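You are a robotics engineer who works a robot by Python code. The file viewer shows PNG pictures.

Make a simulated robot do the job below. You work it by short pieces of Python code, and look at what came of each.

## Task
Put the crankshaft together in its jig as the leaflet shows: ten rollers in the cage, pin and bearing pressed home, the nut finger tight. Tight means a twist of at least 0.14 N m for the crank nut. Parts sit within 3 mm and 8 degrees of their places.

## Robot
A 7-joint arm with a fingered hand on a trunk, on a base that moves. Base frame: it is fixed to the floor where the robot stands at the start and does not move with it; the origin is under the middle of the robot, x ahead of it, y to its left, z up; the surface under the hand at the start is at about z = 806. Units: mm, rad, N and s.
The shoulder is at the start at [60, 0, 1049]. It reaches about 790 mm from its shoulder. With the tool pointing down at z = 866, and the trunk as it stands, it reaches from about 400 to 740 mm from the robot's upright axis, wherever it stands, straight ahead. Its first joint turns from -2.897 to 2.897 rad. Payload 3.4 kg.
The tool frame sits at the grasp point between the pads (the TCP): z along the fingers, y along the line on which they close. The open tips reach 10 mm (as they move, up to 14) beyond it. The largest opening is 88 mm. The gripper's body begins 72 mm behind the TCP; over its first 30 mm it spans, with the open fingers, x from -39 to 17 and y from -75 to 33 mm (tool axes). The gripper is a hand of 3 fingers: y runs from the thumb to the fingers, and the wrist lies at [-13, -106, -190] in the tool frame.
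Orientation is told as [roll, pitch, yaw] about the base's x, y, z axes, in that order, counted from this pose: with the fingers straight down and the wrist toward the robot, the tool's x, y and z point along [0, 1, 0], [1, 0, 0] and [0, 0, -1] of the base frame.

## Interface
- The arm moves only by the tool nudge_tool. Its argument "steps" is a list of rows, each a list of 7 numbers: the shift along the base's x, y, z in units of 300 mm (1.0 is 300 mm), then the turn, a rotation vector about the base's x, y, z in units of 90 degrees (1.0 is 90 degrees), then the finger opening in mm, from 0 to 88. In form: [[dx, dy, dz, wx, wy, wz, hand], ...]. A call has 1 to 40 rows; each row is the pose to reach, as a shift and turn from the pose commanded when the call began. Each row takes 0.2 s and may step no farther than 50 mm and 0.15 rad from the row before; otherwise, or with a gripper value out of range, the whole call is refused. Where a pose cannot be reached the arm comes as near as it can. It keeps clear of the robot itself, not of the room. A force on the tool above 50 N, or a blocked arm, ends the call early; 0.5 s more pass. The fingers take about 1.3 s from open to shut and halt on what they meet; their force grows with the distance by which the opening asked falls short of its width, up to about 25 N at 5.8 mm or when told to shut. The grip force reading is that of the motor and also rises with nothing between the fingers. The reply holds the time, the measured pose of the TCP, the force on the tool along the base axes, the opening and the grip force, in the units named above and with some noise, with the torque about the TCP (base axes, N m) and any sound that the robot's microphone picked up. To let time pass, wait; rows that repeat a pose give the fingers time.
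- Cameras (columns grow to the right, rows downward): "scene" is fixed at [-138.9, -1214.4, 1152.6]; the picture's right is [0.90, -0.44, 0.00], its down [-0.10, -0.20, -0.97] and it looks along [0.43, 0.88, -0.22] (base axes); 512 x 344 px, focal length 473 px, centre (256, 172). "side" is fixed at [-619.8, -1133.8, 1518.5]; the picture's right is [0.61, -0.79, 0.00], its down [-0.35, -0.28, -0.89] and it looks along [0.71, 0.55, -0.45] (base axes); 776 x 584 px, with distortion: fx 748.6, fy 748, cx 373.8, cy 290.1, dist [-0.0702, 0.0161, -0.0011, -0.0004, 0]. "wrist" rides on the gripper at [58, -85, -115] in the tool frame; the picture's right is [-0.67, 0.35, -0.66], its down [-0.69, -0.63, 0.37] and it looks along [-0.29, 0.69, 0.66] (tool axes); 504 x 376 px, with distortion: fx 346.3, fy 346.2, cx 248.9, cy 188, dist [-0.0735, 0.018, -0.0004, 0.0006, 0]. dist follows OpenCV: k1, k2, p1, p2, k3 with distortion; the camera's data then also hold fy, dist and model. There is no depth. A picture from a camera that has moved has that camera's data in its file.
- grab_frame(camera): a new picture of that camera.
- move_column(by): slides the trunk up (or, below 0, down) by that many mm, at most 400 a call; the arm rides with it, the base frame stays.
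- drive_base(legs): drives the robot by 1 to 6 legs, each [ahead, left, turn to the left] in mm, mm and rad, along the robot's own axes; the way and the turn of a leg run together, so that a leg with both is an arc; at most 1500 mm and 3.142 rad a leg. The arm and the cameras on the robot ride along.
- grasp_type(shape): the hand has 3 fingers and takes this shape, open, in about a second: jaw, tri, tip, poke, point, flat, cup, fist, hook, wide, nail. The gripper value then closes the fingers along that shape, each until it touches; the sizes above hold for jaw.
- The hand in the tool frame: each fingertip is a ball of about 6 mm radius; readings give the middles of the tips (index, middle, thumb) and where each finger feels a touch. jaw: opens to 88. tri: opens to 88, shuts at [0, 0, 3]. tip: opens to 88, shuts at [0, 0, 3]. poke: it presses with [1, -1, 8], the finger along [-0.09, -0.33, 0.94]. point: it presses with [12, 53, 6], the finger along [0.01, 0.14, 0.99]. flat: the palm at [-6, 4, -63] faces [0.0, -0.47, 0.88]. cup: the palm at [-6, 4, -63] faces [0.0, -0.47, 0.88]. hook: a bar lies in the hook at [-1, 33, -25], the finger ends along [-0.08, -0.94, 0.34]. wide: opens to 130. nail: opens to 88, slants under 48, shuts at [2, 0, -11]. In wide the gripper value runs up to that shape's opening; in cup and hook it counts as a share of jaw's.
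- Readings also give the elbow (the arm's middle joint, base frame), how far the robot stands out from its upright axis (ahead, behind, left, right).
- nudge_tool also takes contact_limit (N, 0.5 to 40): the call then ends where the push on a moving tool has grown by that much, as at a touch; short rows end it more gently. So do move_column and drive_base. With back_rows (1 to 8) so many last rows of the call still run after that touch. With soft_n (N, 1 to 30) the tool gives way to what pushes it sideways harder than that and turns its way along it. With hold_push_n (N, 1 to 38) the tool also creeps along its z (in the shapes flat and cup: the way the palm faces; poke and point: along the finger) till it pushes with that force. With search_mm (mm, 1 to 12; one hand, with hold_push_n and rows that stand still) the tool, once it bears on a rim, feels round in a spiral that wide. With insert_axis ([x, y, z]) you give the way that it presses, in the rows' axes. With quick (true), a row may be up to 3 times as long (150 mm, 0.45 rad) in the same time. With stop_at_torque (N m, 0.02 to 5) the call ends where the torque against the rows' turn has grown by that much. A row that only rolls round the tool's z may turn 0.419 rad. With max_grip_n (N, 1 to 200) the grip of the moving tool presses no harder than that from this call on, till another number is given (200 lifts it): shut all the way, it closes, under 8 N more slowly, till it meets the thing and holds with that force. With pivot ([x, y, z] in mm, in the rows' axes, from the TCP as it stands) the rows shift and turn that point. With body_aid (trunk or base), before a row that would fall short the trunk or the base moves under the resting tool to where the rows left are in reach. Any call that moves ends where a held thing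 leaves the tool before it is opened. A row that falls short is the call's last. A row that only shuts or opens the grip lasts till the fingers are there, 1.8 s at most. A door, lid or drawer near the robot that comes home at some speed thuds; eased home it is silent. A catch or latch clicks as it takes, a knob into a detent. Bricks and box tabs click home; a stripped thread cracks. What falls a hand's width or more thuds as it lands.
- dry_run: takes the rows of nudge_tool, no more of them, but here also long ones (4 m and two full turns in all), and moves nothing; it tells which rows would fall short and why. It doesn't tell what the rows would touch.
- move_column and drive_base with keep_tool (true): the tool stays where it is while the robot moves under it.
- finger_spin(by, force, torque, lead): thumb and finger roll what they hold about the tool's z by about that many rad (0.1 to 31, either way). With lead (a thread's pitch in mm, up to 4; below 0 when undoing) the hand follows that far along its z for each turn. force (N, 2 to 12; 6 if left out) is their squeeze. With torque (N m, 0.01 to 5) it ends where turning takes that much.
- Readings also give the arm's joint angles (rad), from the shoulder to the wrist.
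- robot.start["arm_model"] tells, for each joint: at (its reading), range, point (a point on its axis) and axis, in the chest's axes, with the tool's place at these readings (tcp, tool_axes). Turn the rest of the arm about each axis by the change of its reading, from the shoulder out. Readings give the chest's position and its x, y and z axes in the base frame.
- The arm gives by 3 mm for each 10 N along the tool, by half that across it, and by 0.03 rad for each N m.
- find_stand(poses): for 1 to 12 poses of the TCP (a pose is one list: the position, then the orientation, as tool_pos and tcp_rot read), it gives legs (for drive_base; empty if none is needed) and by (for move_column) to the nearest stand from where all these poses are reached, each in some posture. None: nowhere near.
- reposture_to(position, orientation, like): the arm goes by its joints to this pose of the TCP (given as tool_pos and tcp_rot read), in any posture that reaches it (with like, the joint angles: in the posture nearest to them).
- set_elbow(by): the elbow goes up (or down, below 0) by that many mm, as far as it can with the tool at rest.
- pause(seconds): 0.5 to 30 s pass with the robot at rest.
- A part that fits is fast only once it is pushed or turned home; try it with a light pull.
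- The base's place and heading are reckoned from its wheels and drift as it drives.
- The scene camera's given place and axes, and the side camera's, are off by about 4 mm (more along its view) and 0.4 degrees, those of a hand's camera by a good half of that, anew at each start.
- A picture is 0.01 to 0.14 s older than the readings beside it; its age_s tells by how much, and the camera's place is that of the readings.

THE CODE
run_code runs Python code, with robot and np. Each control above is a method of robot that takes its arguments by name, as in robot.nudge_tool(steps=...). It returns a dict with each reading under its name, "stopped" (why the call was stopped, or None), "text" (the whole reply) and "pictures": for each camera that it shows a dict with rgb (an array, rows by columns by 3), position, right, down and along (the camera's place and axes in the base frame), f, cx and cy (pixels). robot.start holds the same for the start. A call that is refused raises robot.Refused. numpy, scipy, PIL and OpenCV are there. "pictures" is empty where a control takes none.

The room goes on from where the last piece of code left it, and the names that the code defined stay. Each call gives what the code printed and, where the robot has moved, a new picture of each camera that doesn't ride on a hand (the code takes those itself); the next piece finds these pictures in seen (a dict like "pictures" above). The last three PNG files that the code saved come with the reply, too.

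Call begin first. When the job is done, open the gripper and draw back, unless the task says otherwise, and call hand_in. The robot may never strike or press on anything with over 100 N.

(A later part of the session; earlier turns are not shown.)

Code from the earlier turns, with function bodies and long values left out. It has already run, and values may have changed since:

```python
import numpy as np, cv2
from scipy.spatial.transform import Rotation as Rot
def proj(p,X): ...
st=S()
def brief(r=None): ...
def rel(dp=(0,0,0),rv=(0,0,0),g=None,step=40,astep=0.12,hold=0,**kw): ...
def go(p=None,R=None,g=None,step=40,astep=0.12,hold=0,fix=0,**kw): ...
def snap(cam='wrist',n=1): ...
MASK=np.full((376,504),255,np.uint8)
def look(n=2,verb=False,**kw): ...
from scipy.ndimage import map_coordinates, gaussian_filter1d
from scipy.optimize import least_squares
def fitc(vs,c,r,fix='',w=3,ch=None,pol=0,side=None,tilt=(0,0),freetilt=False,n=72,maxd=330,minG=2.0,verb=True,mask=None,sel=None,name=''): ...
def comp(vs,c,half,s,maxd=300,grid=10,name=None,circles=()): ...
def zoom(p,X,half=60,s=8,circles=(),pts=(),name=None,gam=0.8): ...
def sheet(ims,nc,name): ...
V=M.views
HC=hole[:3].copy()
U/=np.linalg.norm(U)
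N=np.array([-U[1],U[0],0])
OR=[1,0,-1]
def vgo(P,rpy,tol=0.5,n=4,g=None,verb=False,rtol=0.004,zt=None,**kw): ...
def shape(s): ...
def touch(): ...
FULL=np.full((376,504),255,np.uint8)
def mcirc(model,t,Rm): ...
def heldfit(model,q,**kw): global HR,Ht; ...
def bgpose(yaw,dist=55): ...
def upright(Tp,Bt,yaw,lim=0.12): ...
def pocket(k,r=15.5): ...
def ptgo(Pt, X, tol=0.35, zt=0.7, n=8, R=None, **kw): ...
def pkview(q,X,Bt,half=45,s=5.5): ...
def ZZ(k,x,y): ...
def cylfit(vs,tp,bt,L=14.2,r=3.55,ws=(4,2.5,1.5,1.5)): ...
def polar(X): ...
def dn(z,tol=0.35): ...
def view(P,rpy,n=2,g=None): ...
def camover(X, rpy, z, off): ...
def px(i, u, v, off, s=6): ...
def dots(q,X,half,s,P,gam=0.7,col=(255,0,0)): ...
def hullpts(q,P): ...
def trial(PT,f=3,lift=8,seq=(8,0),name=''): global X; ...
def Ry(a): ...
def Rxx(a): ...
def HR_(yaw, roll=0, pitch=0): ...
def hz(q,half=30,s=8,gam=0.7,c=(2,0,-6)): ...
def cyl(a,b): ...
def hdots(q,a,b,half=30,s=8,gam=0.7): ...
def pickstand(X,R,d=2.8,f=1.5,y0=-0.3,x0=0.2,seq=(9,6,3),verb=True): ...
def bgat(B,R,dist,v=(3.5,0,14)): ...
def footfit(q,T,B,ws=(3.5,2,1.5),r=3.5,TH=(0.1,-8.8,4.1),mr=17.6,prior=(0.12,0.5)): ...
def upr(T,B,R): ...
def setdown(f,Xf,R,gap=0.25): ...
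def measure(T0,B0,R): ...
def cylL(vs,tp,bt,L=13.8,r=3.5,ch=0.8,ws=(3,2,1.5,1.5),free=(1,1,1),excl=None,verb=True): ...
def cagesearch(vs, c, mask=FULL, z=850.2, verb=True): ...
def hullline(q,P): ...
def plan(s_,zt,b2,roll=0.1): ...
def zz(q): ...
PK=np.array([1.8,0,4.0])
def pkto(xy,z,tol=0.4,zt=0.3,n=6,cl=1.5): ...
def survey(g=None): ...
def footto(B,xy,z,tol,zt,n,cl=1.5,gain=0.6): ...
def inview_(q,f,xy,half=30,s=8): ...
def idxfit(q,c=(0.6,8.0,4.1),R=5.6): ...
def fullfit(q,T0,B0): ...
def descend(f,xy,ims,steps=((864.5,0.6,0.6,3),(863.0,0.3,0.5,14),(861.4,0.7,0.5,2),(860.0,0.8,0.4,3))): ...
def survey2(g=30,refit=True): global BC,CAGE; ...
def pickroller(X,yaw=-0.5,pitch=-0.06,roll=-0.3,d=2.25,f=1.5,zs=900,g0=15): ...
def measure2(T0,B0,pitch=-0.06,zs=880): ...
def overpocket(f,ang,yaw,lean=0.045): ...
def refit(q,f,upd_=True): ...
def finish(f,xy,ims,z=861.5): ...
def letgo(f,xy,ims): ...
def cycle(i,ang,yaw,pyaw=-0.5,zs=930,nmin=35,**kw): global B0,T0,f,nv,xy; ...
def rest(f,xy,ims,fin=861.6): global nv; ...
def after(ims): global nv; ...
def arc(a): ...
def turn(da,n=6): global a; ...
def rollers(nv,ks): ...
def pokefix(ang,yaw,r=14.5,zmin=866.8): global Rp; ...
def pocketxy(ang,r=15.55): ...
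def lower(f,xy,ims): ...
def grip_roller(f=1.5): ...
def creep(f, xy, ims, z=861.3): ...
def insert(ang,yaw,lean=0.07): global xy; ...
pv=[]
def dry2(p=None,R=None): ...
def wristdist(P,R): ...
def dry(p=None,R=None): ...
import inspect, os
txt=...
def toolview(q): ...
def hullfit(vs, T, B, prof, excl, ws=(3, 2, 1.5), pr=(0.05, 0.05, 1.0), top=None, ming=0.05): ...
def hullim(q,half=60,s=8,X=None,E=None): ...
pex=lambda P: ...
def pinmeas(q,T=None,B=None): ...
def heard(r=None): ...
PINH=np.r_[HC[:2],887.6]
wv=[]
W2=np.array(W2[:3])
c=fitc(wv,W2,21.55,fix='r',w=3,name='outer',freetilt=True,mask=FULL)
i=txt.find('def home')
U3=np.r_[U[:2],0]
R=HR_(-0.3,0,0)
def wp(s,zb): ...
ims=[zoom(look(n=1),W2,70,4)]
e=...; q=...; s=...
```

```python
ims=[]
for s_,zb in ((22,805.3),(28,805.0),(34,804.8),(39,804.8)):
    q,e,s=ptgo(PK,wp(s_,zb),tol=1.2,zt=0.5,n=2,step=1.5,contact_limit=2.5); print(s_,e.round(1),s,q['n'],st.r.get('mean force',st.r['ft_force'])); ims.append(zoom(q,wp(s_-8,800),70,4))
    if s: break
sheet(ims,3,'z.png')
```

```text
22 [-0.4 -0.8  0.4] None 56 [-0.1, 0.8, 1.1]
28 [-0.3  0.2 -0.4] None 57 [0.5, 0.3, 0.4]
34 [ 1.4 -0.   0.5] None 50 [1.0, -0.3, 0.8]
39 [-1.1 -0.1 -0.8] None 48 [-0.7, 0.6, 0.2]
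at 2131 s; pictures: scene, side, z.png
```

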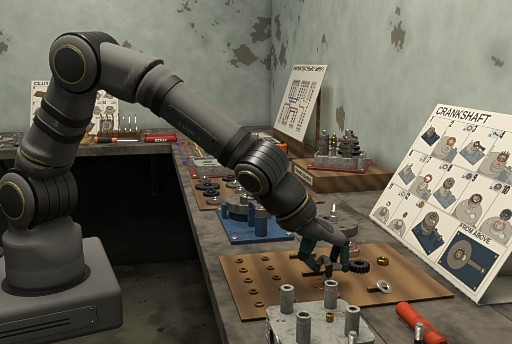

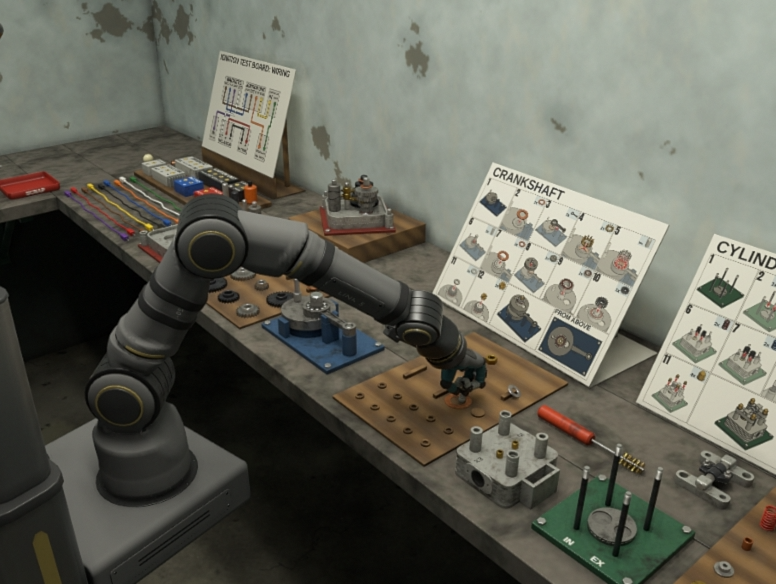

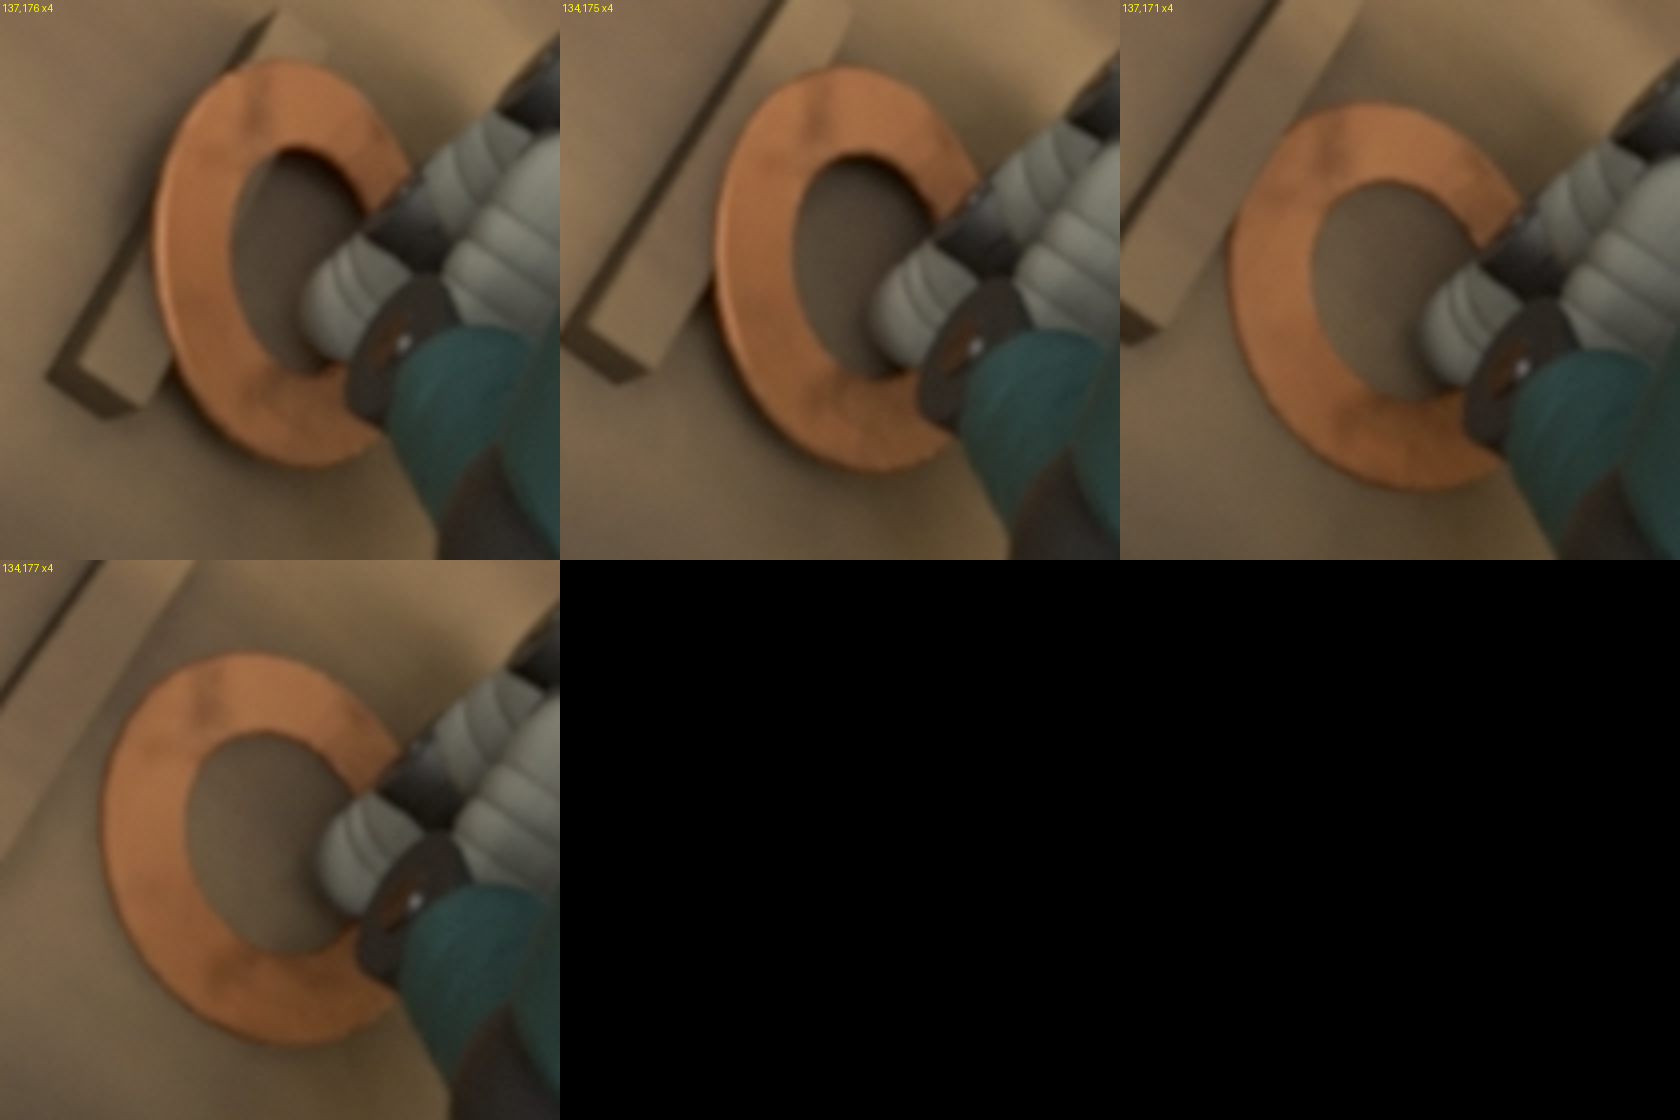

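```python
rel(-4*U3+[0,0,1],step=2); rel((0,0,35),step=8,hold=1)
shape('nail'); rel(g=19,hold=4); touch()
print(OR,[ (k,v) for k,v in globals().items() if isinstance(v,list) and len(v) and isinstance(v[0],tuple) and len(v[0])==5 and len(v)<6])
Wf=np.r_[W2[:2]+30*U3[:2],806.3]
wv=[]
for P,R in (([275,-640,850],HR_(-0.5,0,0)),([270,-630,845],HR_(0.0,0,0))):
    q=view(P,R,n=3)
    if q: wv.append(q); print(q['n'])
c=fitc(wv,Wf,21.55,fix='r',w=6,name='outer',mask=MASK); c2=fitc(wv,c[:3],12.7,fix='r',w=2,name='inner',mask=MASK)
sheet([zoom(v,Wf,80,4,circles=[(c[:3],c[3])]) for v in wv],2,'z.png'); print(st.r['elbow'])
```

```text
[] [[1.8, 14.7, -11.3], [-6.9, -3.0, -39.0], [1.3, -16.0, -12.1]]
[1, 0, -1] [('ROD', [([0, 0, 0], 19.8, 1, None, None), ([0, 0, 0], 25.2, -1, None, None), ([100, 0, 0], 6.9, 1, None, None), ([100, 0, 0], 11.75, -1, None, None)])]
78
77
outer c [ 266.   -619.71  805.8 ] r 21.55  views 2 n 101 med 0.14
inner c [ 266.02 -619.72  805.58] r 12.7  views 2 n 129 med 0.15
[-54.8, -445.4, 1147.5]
at 2140 s; pictures: scene, side, z.png
```

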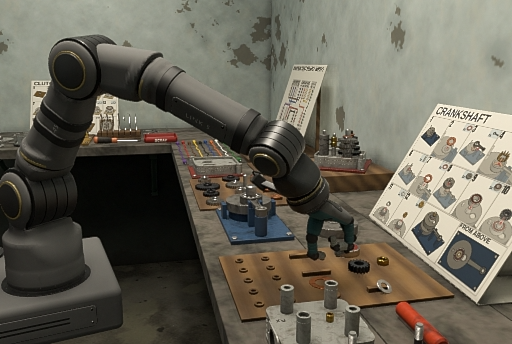

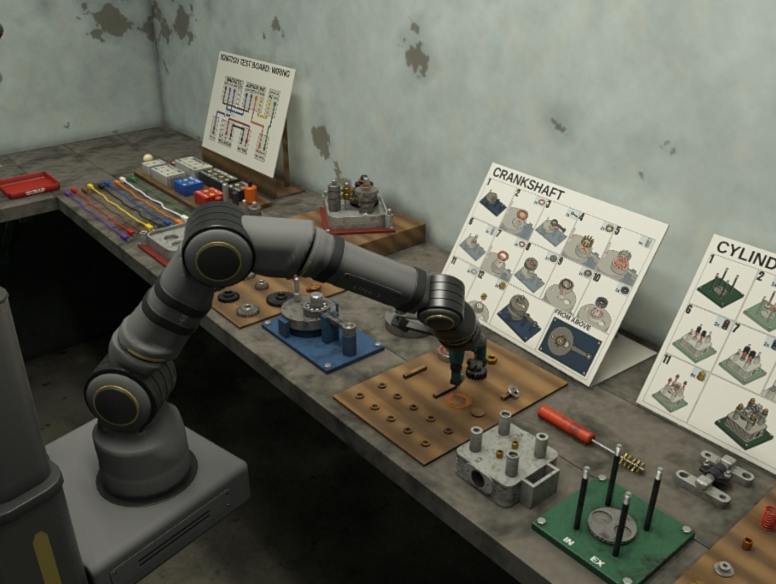

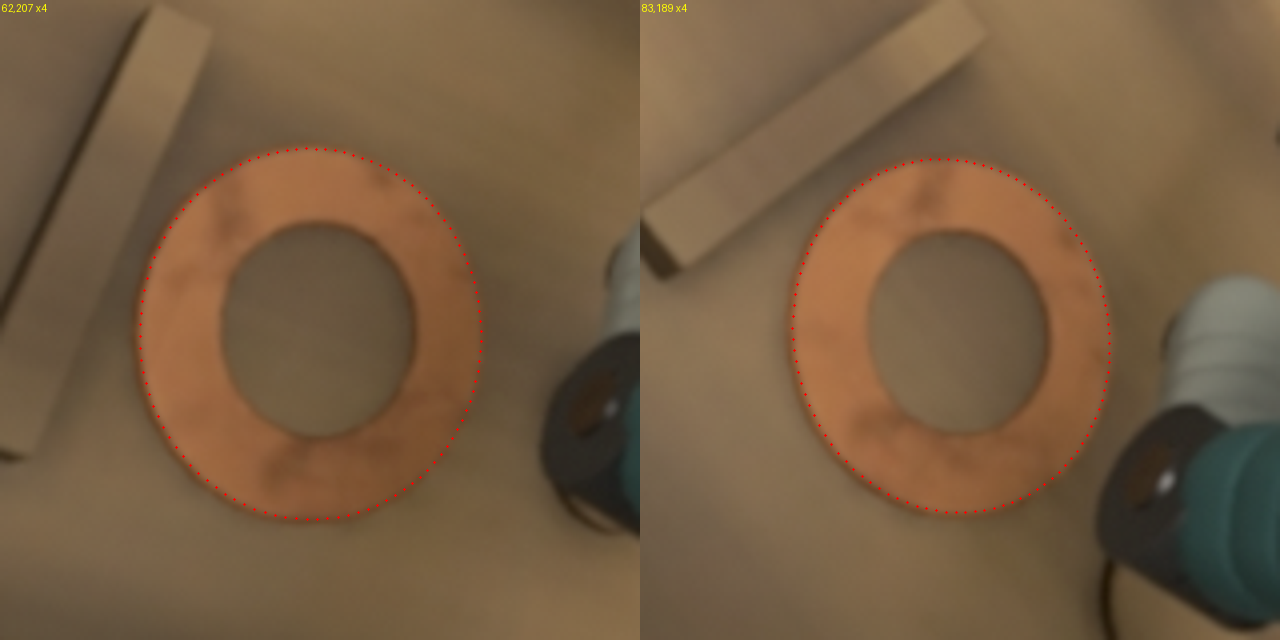

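```python
Wf=np.array([266.0,-619.7,805.9]); R=HR_(-0.25,0,0)
Pt=np.array([2.0,16.6,-2.9])
q=vgo(np.r_[Wf[:2],822]-R@Pt,R,tol=0.8,n=2,rtol=0.008,step=10)
q,e,s=ptgo(Pt,np.r_[Wf[:2],808.],tol=0.5,zt=0.8,n=5,step=4,contact_limit=3); print(e,s,q['n'])
ims=[zoom(q,Wf,70,4)]
r=rel(hold=7,hold_push_n=3); brief(); q=look(n=1); print('nail',q['P']+q['R']@Pt); ims.append(zoom(q,Wf,70,4))
r=rel(g=0,hold=6,hold_push_n=3,max_grip_n=5); brief(); touch(); q=look(n=1); ims.append(zoom(q,Wf,70,4))
r=rel((0,0,16),step=8,hold=2); brief(); touch(); q=look(n=2); ims.append(zoom(q,q['P']+q['R']@Pt,70,4))
sheet(ims,2,'z.png')
```

```text
at [ 248.82 -617.5   818.81] rpy [-0.001 -0.    -0.246] err [ 0.6  -0.03  0.29] n 56 sd [0.27 0.18 0.28]
[0.066 0.364 0.175] None 40
t 2145.3 pos [246.5, -617.8, 801.6] rot [-0.002, -0.002, -0.248] F [-0.05, 0.12, 2.01] T [0.01, -0.05, 0.01] gap 18.1 gf 0.1 stop: None
    touch: [[5.1, 11.9, -4.3], -, [-1.0, -13.6, -4.8]] | joints allow a turn about the tool's z of: [2.793, -1.92]
nail [ 265.732 -620.415  803.959]
t 2147.1 pos [246.6, -617.8, 801.2] rot [-0.002, 0.0, -0.25] F [0.33, 0.39, 2.98] T [0.01, -0.03, 0.0] gap 4.6 gf 5.1 stop: None
    touch: [[1.4, 4.2, -5.0], -, [-0.5, -7.0, -5.3]] | joints allow a turn about the tool's z of: [2.793, -1.92]
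    ['touch: [[1.4, 4.2, -5.0], -, [-0.5, -7.0, -5.3]]'] [[2.9, 6.4, -10.8], [-7.4, -2.9, -45.8], [2.9, -12.1, -12.1]]
t 2148.1 pos [248.0, -616.5, 816.5] rot [-0.003, 0.0, -0.248] F [0.07, -0.01, 0.71] T [-0.01, -0.02, -0.01] gap 4.4 gf 5.3 stop: None
    touch: [[0.2, 1.4, -6.2], -, [1.1, -7.6, -5.3]] | joints allow a turn about the tool's z of: [0.349, -1.92]
    ['touch: [[0.2, 1.4, -6.2], -, [1.1, -7.6, -5.3]]'] [[2.9, 6.4, -10.8], [-6.8, -2.1, -48.2], [2.4, -13.0, -10.2]]
at 2148 s; pictures: scene, side, z.png
```

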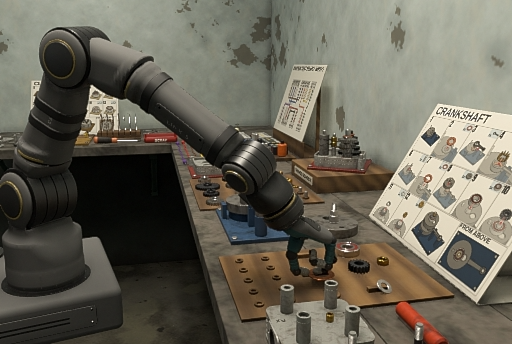

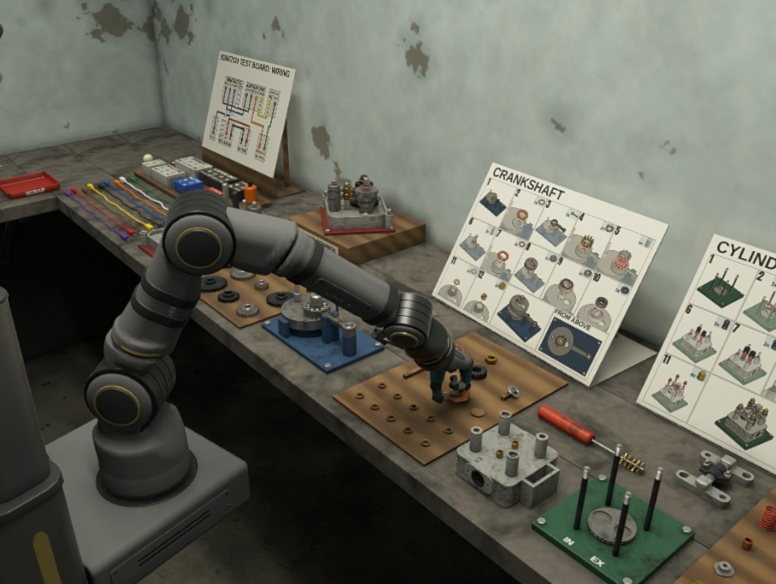

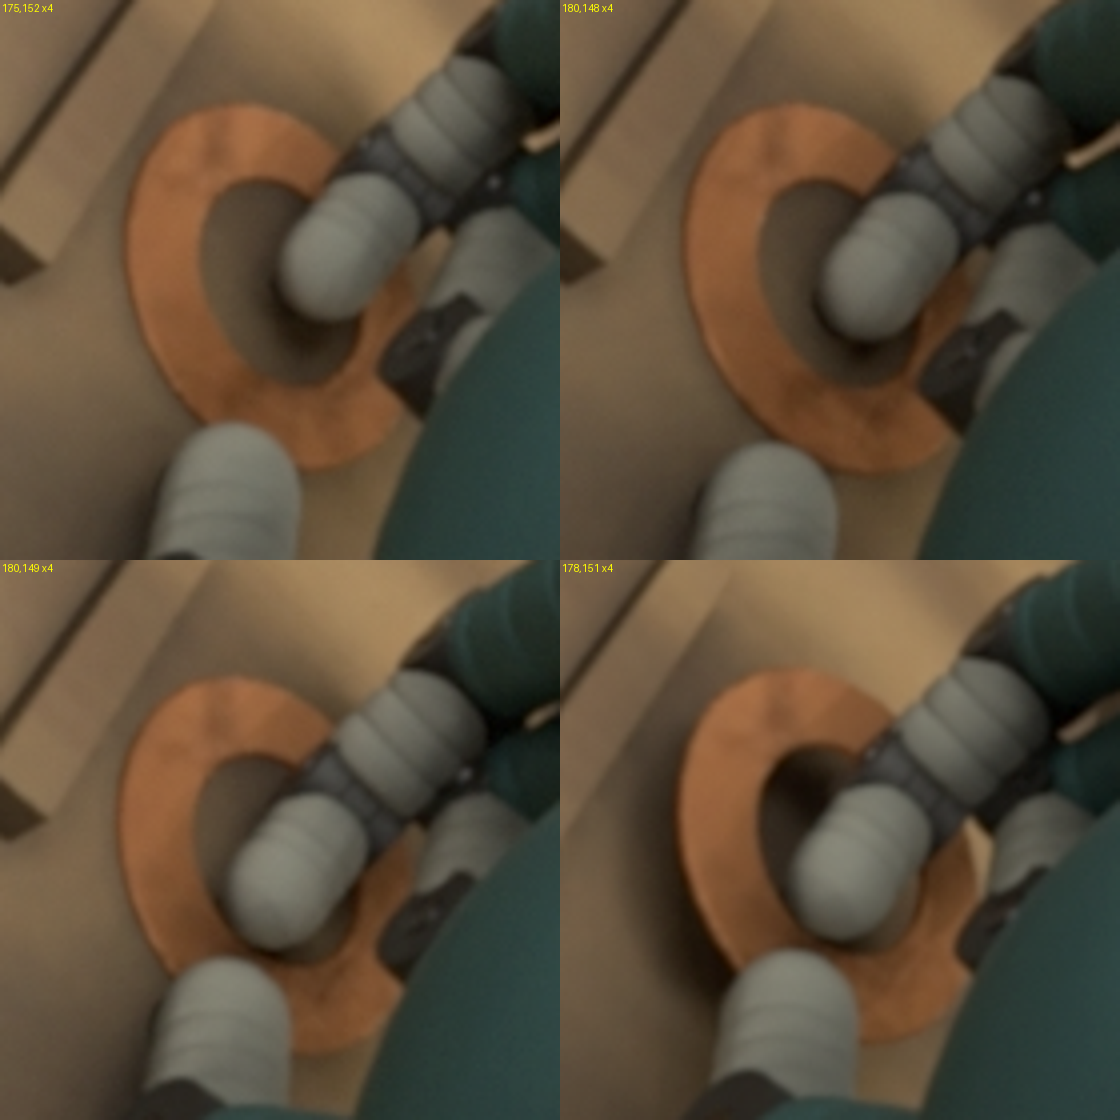

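```python
WM=[((0,0,0),21.55,-1,OR,None),((0,0,0),12.7,1,OR,None)]
FLIP=np.diag([1,-1,-1.])
Ht=np.array([2.0,14.5,-6.5]); HR=FLIP.copy()
t,Rr=heldfit(WM,q,ws=(4,2.5,1.5,1.25)); print(Ht,Rot.from_matrix(HR@FLIP).as_rotvec())
R=HR_(-0.25,0,0)
for P in ([255,-610,880],[270,-400,930],[270,-300,915]):
    assert dry(P,R).startswith('every'); go(P,R,step=12,hold=1)
touch(); q=look(n=3,verb=True); t,Rr=heldfit(WM,q,ws=(3,2,1.5,1.25)); print(Ht,Rot.from_matrix(HR@FLIP).as_rotvec())
zoom(q,t,80,6,circles=mcirc(WM,t,Rr)+[(PINH,10.2)],name='z.png'); print(st.r['elbow'])
```

```text
T [ 262.57 -616.2   823.44] rot [-0.018  0.077  1.673] n 46 med 0.16
[ 3.625 12.49  -7.767] [-0.032 -0.072 -0.354]
    ['touch: [[0.9, 1.9, -5.3], -, [2.2, -6.9, -4.8]]'] [[3.1, 5.6, -11.1], [-6.4, -2.6, -45.7], [2.9, -10.4, -11.3]]
loc n 297 / 335 med 0.21 d [ 0.39  -0.063 -0.079] [-1.526 -0.382 -1.301] sd tcp [0.03  0.026 0.098]
 T [ 283.46 -296.29  924.18] rot [-0.101 -0.04   1.638] n 66 med 0.23
[ 4.521 11.32  -8.118] [-0.092  0.06  -0.319]
[-135.0, -301.9, 1193.6]
at 2157 s; pictures: scene, side, z.png
```

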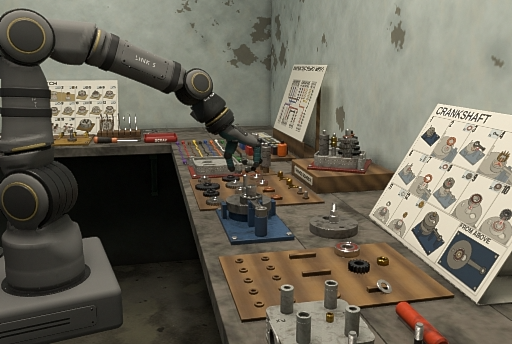

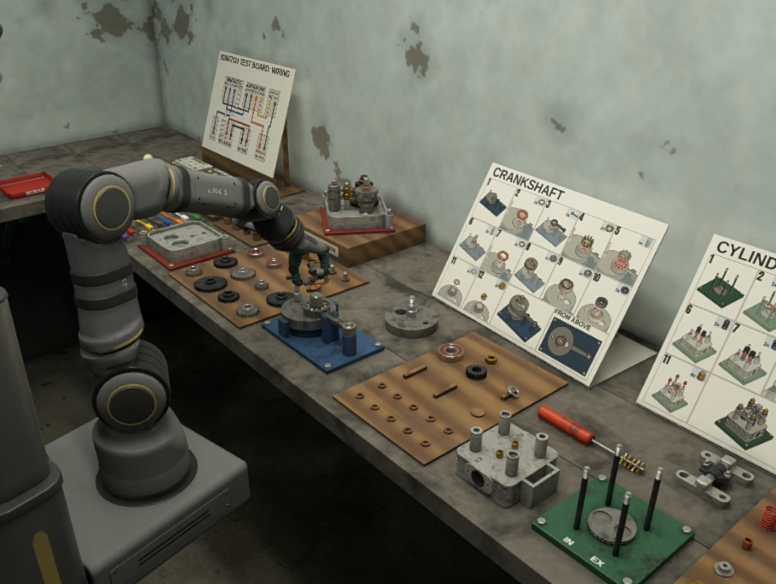

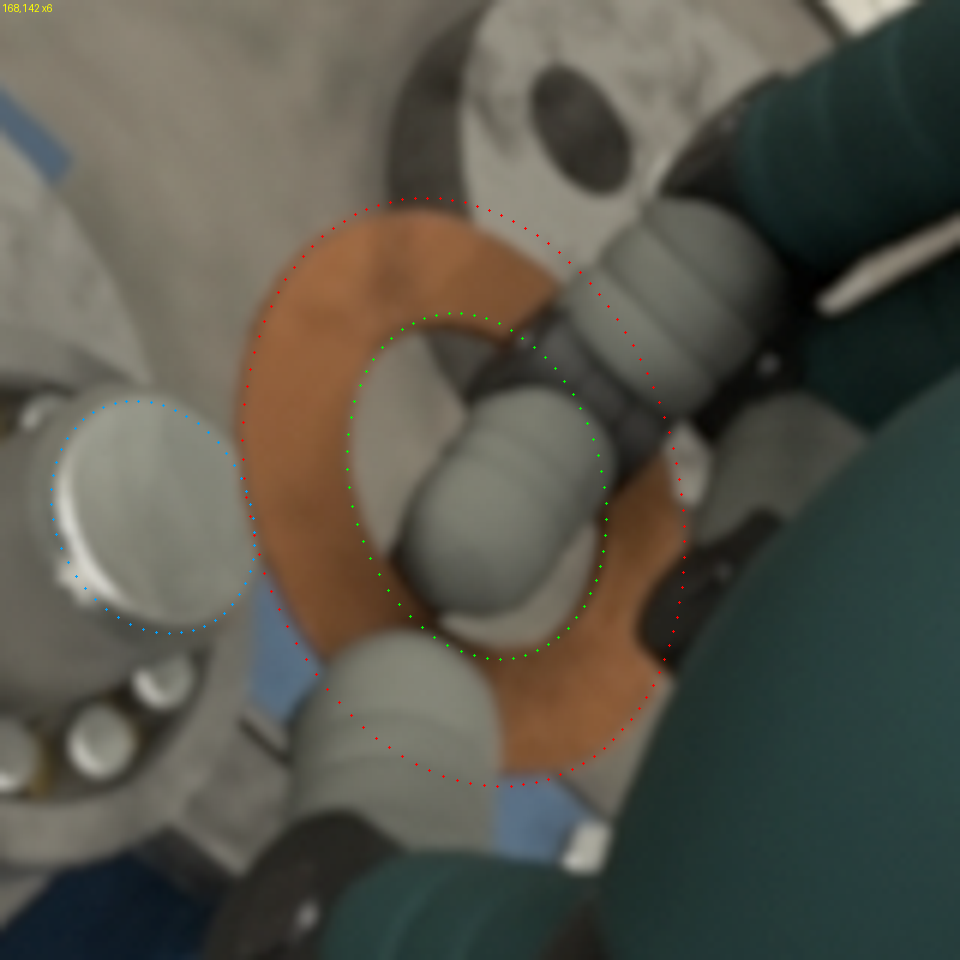

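```python
def chroma(q):
    a=q['rgb'].astype(float); return (a[...,0]-a[...,2])/(a.sum(2)+30)*300
def ringfit(q,t,n,ro,ri,h,img,thr,ws=(5,3,2,1.5),pr=(5,5,5,.3,.3),verb=True,ming=2.5,excl=None):
    # t: centre of the top face, n: its upward normal; silhouettes of a ring of thickness h; img is high on the ring
    t=np.array(t,float); n=np.array(n,float)/np.linalg.norm(n); e1=np.cross(n,[0.2,1,0.1]); e1/=np.linalg.norm(e1); e2=np.cross(n,e1); x=np.zeros(5); pr=np.array(pr,float)
    def pose(x): Rm=Rot.from_rotvec(x[3]*e1+x[4]*e2).as_matrix()@np.c_[e1,e2,n]; return t+x[:3],Rm
    for w in ws:
        c,Rm=pose(x); d=Rm.T@(np.array(q['position'])-c); L=[];E=[];NN=[]
        for r,sg in ((ro,1),(ri,-1)):
            th=np.linspace(0,2*np.pi,int(r*6),endpoint=False); rad=np.c_[np.cos(th),np.sin(th),0*th]; near=(rad[:,:2]@d[:2]-r)>0
            l=rad*r; l[:,2]=np.where(near if sg>0 else ~near,-h,0); uv=proj(q,c+l@Rm.T); tg=proj(q,c+(l+0.05*np.c_[-rad[:,1],rad[:,0],0*th])@Rm.T)-uv
            nn=np.c_[tg[:,1],-tg[:,0]]; nn/=np.linalg.norm(nn,axis=1,keepdims=True); nn*=np.sign((nn*(proj(q,c+(l+0.1*sg*rad)@Rm.T)-uv)).sum(1))[:,None]
            s=np.arange(-w-2,w+2.01,0.25); Q=uv[:,None]+s[None,:,None]*nn[:,None]; Sv=map_coordinates(img,[Q[...,1],Q[...,0]],order=1,mode='nearest'); G=-gaussian_filter1d(Sv,2.4,axis=1,order=1,mode='nearest')*4
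            k=np.argmax(G[:,8:-8],1)+8; a=np.arange(len(k)); g0,g1,g2=G[a,k-1],G[a,k],G[a,k+1]; ok=(g1>=g0)&(g1>=g2)&(g1>ming)&(Sv[a,k-8]>thr)&(Sv[a,k+8]<thr)
            if excl is not None: ok&=~excl(uv)
            L.append(l[ok]); NN.append(nn[ok]); E.append((uv+(s[k]+0.125*(g0-g2)/np.minimum(g0-2*g1+g2,-1e-9))[:,None]*nn)[ok])
        L,E,NN=map(np.concatenate,(L,E,NN))
        def f(x): c,Rm=pose(x); return np.r_[((proj(q,c+L@Rm.T)-E)*NN).sum(1),0.3*x/pr]
        o=least_squares(f,x,loss='cauchy',f_scale=0.3,x_scale=[1,1,1,.03,.03]); x=o.x
    c,Rm=pose(x); st.E=E; st.L=c+L@Rm.T
    if verb: print('ring',c.round(2),'n',Rm[:,2].round(3),'N',len(L),'med',np.median(np.abs(o.fun[:-5])).round(2))
    return c,Rm[:,2]
tv=toolview(q); im=chroma(q); print(np.percentile(im,[10,50,90,97,99]))
wc,wn=ringfit(tv,[2,14,-6.5],[0,0,-1],21.55,12.7,2,im,45)
zoom(tv,wc,70,7,pts=st.L[::3],name='z.png')
# same on the washer as it lay on the board, for the bias
for v in wv: ringfit(v,Wf,[0,0,1],21.55,12.7,2,chroma(v),68)
```

```text
[-31.967  12.143  52.303  62.609  88.343]
ring [ 3.29 13.76 -5.93] n [-0.019  0.037 -0.999] N 136 med 0.27
ring [ 265.19 -617.76  810.39] n [ 0.016 -0.044  0.999] N 187 med 0.23
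ring [ 263.75 -618.31  810.87] n [ 0.049 -0.032  0.998] N 187 med 0.26
at 2157 s; pictures: z.png
```

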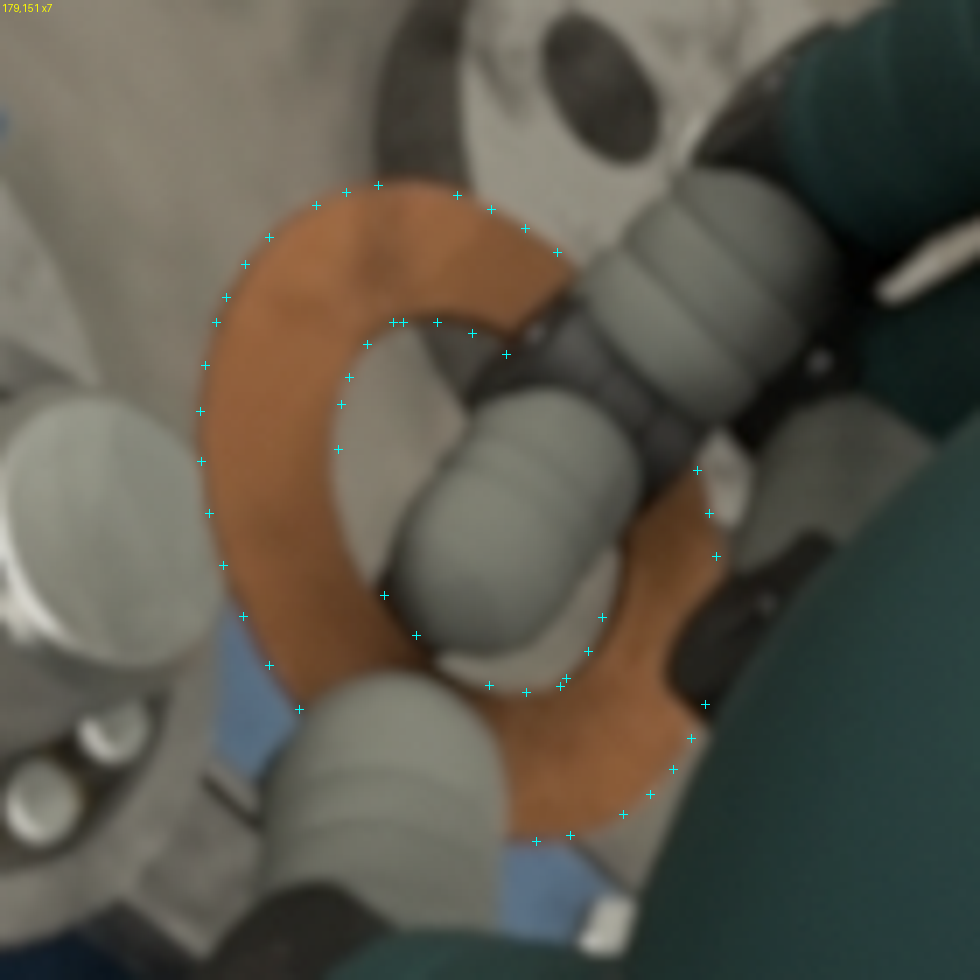

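```python
for ro,ri,h in ((22.0,12.7,2),(22.2,12.7,1.5),(22.2,12.9,1.5),(22.3,12.6,1.0)):
    print(ro,ri,h)
    for v in wv: ringfit(v,Wf,[0,0,1],ro,ri,h,chroma(v),68)
    ringfit(tv,[2,14,-6.5],[0,0,-1],ro,ri,h,im,45)
```

```text
22.0 12.7 2
ring [ 265.91 -619.23  807.23] n [ 0.009 -0.036  0.999] N 197 med 0.16
ring [ 265.47 -619.44  807.42] n [ 0.033 -0.024  0.999] N 202 med 0.27
ring [ 2.29 15.59 -3.91] n [-0.03   0.031 -0.999] N 135 med 0.28
22.2 12.7 1.5
ring [ 266.15 -619.74  805.74] n [ 0.011 -0.03   0.999] N 202 med 0.18
ring [ 265.95 -619.73  806.12] n [ 0.032 -0.026  0.999] N 202 med 0.24
ring [ 1.91 16.3  -2.89] n [-0.022  0.025 -0.999] N 140 med 0.26
22.2 12.9 1.5
ring [ 266.16 -619.74  805.72] n [ 0.01  -0.031  0.999] N 192 med 0.27
ring [ 265.9  -619.72  806.5 ] n [ 0.026 -0.013  1.   ] N 197 med 0.26
ring [ 1.8  16.41 -2.75] n [-0.014  0.026 -1.   ] N 146 med 0.27
22.3 12.6 1.0
ring [ 266.24 -619.95  805.03] n [ 0.005 -0.022  1.   ] N 207 med 0.21
ring [ 266.23 -619.89  805.22] n [ 0.026 -0.027  0.999] N 199 med 0.26
ring [ 1.76 16.59 -2.35] n [-0.013  0.017 -1.   ] N 146 med 0.33
at 2157 s; pictures: none, as the robot has not moved
```

```python
Pw=np.array([2.45,15.3,-4.3]); PX=np.array([289.85,-290.2]); R=HR_(-0.25,0,0)
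q=vgo(np.r_[PX,900]-R@Pw,R,tol=0.8,n=2,rtol=0.008,step=8)
q,e,s=ptgo(Pw,np.r_[PX,892.],tol=0.4,zt=0.7,n=5,step=3,contact_limit=2); print(e,s,q['n'])
tv=toolview(q); wc,wn=ringfit(tv,Pw,[0,0,-1],22.0,12.7,2,chroma(q),45)
ims=[zoom(q,PINH,60,5,circles=[(PINH,10.2),(q['P']+q['R']@Pw,12.7)])]
for z in (890,888.8,887.8,887):
    q,e,s=ptgo(Pw,np.r_[PX,z],tol=0.5,zt=0.5,n=2,step=0.8,contact_limit=1.5); print(z,e,s,st.r.get('mean force',st.r['ft_force'])); touch()
    if s: break
q=look(n=2); tv=toolview(q); wc,wn=ringfit(tv,Pw,[0,0,-1],22.0,12.7,2,chroma(q),45)
ims.append(zoom(q,PINH,60,5,circles=[(PINH,10.2),(q['P']+q['R']@Pw,12.7)])); sheet(ims,2,'z.png')
```

```text
at [ 274.74 -288.45  895.21] rpy [-0.003 -0.001 -0.254] err [-0.32 -0.34  0.49] n 264 sd [0.03 0.03 0.09]
[-0.109 -0.242 -0.42 ] None 249
ring [ 2.21 15.46 -3.81] n [-0.015  0.027 -1.   ] N 137 med 0.3
890 [ 0.183 -0.235 -0.198] None [0.2, 0.2, -0.1]
    ['touch: [[1.3, 2.7, -6.2], -, [0.7, -6.9, -4.2]]'] [[3.1, 5.6, -11.1], [-6.4, -2.6, -45.7], [2.9, -10.4, -11.3]]
888.8 [-0.136 -0.381 -0.331] None [-0.8, 0.2, 1.1]
    ['touch: [[0.9, 2.9, -5.6], -, [1.4, -7.0, -4.6]]'] [[3.1, 5.6, -11.1], [-6.4, -2.6, -45.7], [2.9, -10.4, -11.3]]
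887.8 [-0.039  0.355 -0.471] stopped in row 3: the force on the tool changed by as much as was asked; the commanded pose now lies on the row's line, as far along as the tool got [0.2, 0.1, 0.5]
    [] [[4.1, 3.9, -12.3], [-6.4, -2.6, -45.7], [2.1, -8.6, -11.5]]
ring [ 3.49 17.52  1.67] n [ 0.493 -0.238 -0.837] N 69 med 0.26
at 2166 s; pictures: scene, side, z.png
```

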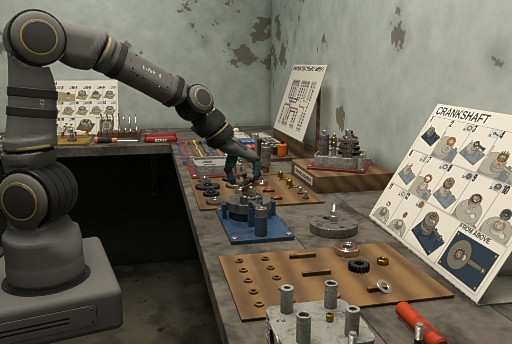

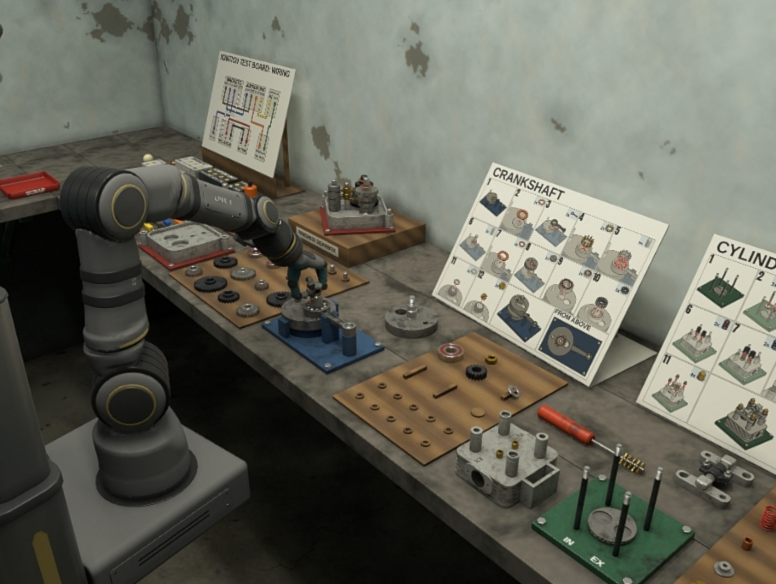

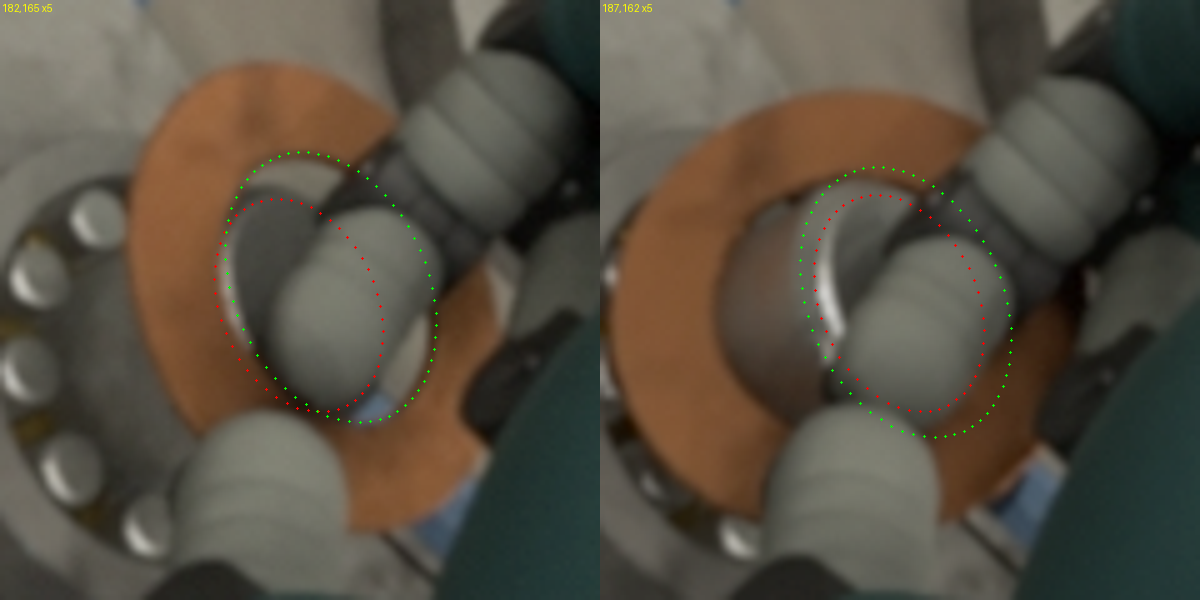

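```python
rel((0,0,20),step=3,hold=1); rel((0,0,15),g=30,step=8,hold=1)
nv=[]
for P,R in (([290,-328,930],HR_(-0.9,0,0)),([310,-325,930],HR_(-0.2,0,0.1)),([300,-315,930],HR_(0.4,0.1,0.1)),([275,-315,925],HR_(-0.4,-0.3,0))):
    q=view(P,R,n=2)
    if q: q['mask']=FULL; nv.append(q); print(q['n'])
sheet([zoom(v,np.r_[HC[:2],878],70,4,circles=[(PINH,10.2)]) for v in nv],2,'z.png')
s_=snap('side',3); zoom(s_,np.r_[HC[:2],875],30,14,name='z2.png')
```

```text
224
196
117
225
at 2178 s; pictures: scene, side, z.png, z2.png
```

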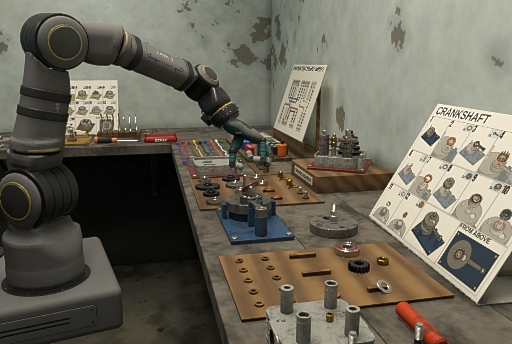

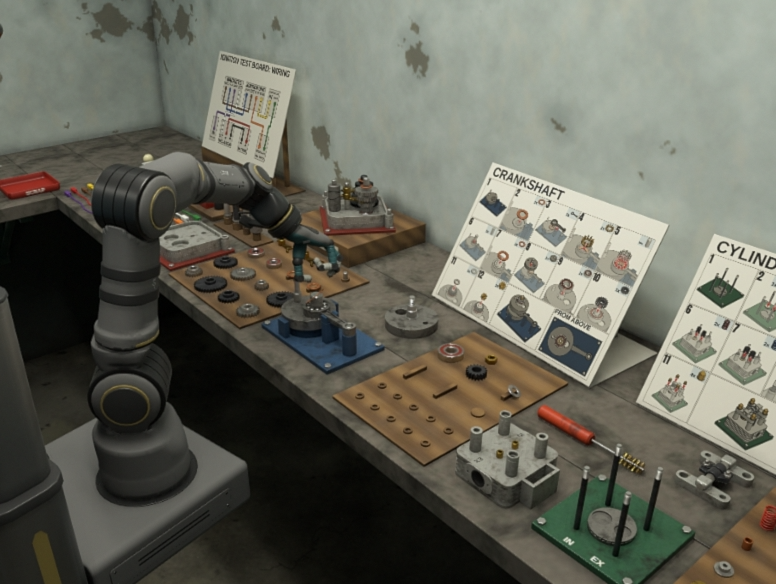

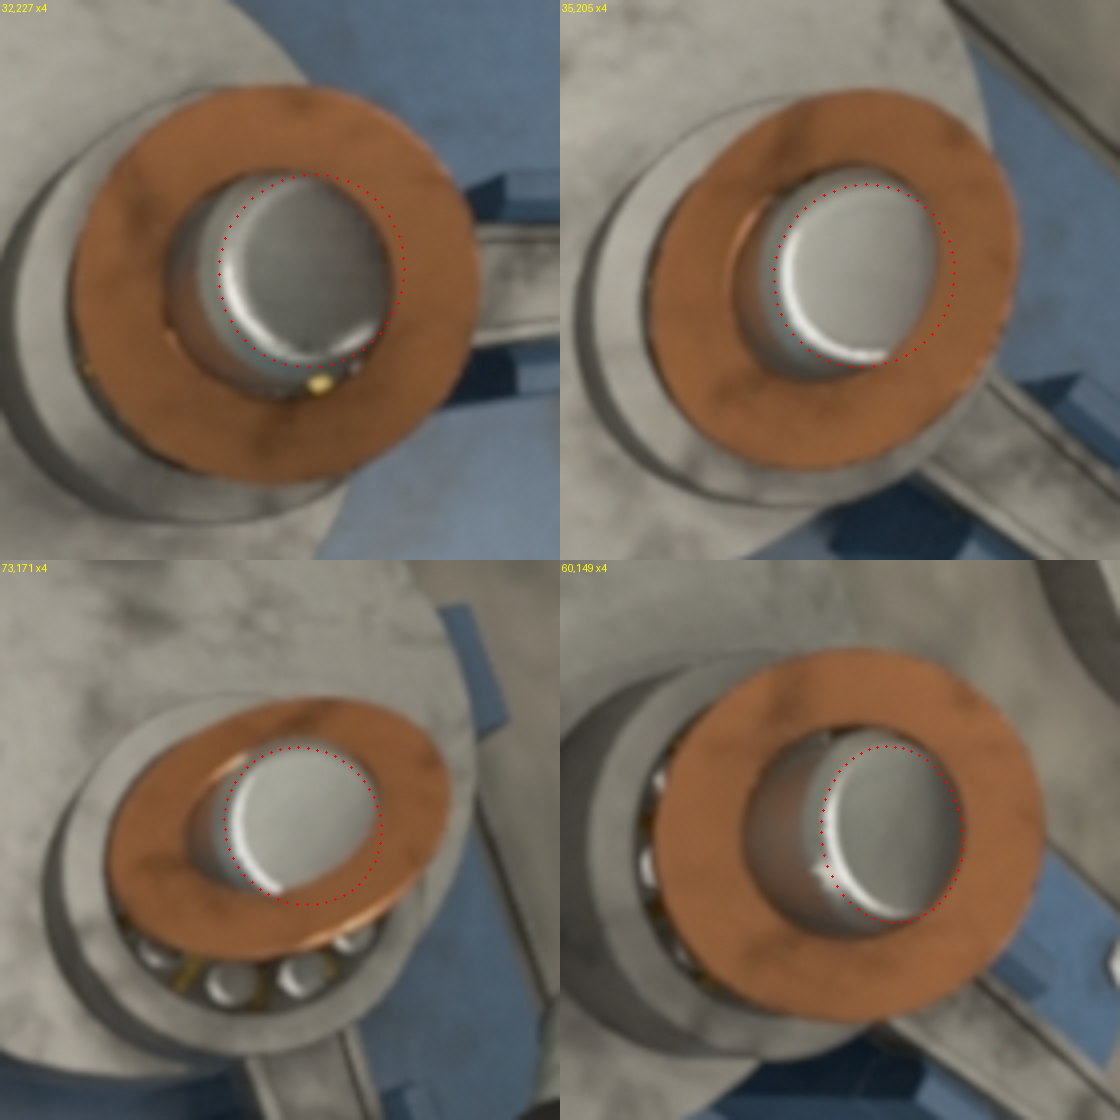

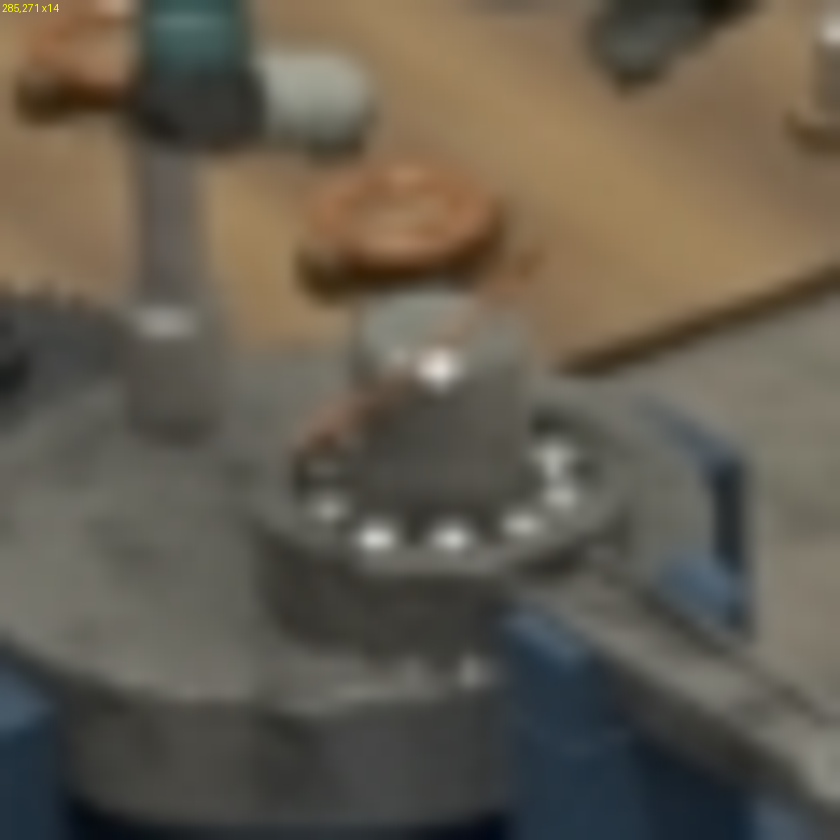

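```python
def ringfitN(vs,t,n,ro,ri,h,imf,thr,ws=(6,3,2,1.5),pr=(8,8,8,.5,.5),ming=2.5,inner=True):
    t=np.array(t,float); n=np.array(n,float)/np.linalg.norm(n); e1=np.cross(n,[0.2,1,0.1]); e1/=np.linalg.norm(e1); e2=np.cross(n,e1); x=np.zeros(5); pr=np.array(pr,float); I=[imf(q) for q in vs]
    def pose(x): Rm=Rot.from_rotvec(x[3]*e1+x[4]*e2).as_matrix()@np.c_[e1,e2,n]; return t+x[:3],Rm
    for w in ws:
        c,Rm=pose(x); ob=[]
        for q,img in zip(vs,I):
            d=Rm.T@(np.array(q['position'])-c)
            for r,sg in ((ro,1),(ri,-1))[:2 if inner else 1]:
                th=np.linspace(0,2*np.pi,int(r*5),endpoint=False); rad=np.c_[np.cos(th),np.sin(th),0*th]; near=(rad[:,:2]@d[:2]-r)>0
                l=rad*r; l[:,2]=np.where(near if sg>0 else ~near,-h,0); uv=proj(q,c+l@Rm.T); tg=proj(q,c+(l+0.05*np.c_[-rad[:,1],rad[:,0],0*th])@Rm.T)-uv
                nn=np.c_[tg[:,1],-tg[:,0]]; nn/=np.linalg.norm(nn,axis=1,keepdims=True); nn*=np.sign((nn*(proj(q,c+(l+0.1*sg*rad)@Rm.T)-uv)).sum(1))[:,None]
                s=np.arange(-w-2,w+2.01,0.25); Q=uv[:,None]+s[None,:,None]*nn[:,None]; Sv=map_coordinates(img,[Q[...,1],Q[...,0]],order=1,mode='nearest'); G=-gaussian_filter1d(Sv,2.4,axis=1,order=1,mode='nearest')*4
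                k=np.argmax(G[:,8:-8],1)+8; a=np.arange(len(k)); g0,g1,g2=G[a,k-1],G[a,k],G[a,k+1]; ok=(g1>=g0)&(g1>=g2)&(g1>ming)&(Sv[a,k-8]>thr)&(Sv[a,k+8]<thr)
                if ok.any(): ob.append((q,l[ok],(uv+(s[k]+0.125*(g0-g2)/np.minimum(g0-2*g1+g2,-1e-9))[:,None]*nn)[ok],nn[ok]))
        def f(x): c,Rm=pose(x); return np.r_[np.concatenate([((proj(q,c+L@Rm.T)-E)*NN).sum(1) for q,L,E,NN in ob]),0.3*x/pr]
        o=least_squares(f,x,loss='cauchy',f_scale=0.3 if w<4 else 2,x_scale=[1,1,1,.03,.03]); x=o.x
    c,Rm=pose(x); n=Rm[:,2]; print('ring',c.round(2),'n',n.round(3),'tilt',np.degrees(np.arccos(abs(n[2]))).round(1),'N',len(o.fun)-5,'med',np.median(np.abs(o.fun[:-5])).round(2)); return c,n
def tl(n): t=np.cross([0,0,1],n); return (t/max(np.linalg.norm(t),1e-9)*np.arccos(n[2]))[:2]
wc,wn=ringfitN(nv,[289,-288,884],[-0.2,0.55,0.8],22.1,12.7,1.8,chroma,45,ws=(10,6,3,2,1.5),inner=False)
sheet([zoom(v,np.r_[HC[:2],878],70,4,circles=[(wc,22,tl(wn)),(wc,12.7,tl(wn))]) for v in nv],2,'z.png')
```

```text
ring [ 289.15 -287.01  883.29] n [-0.165  0.673  0.721] tilt 43.8 N 426 med 0.35
at 2178 s; pictures: z.png
```

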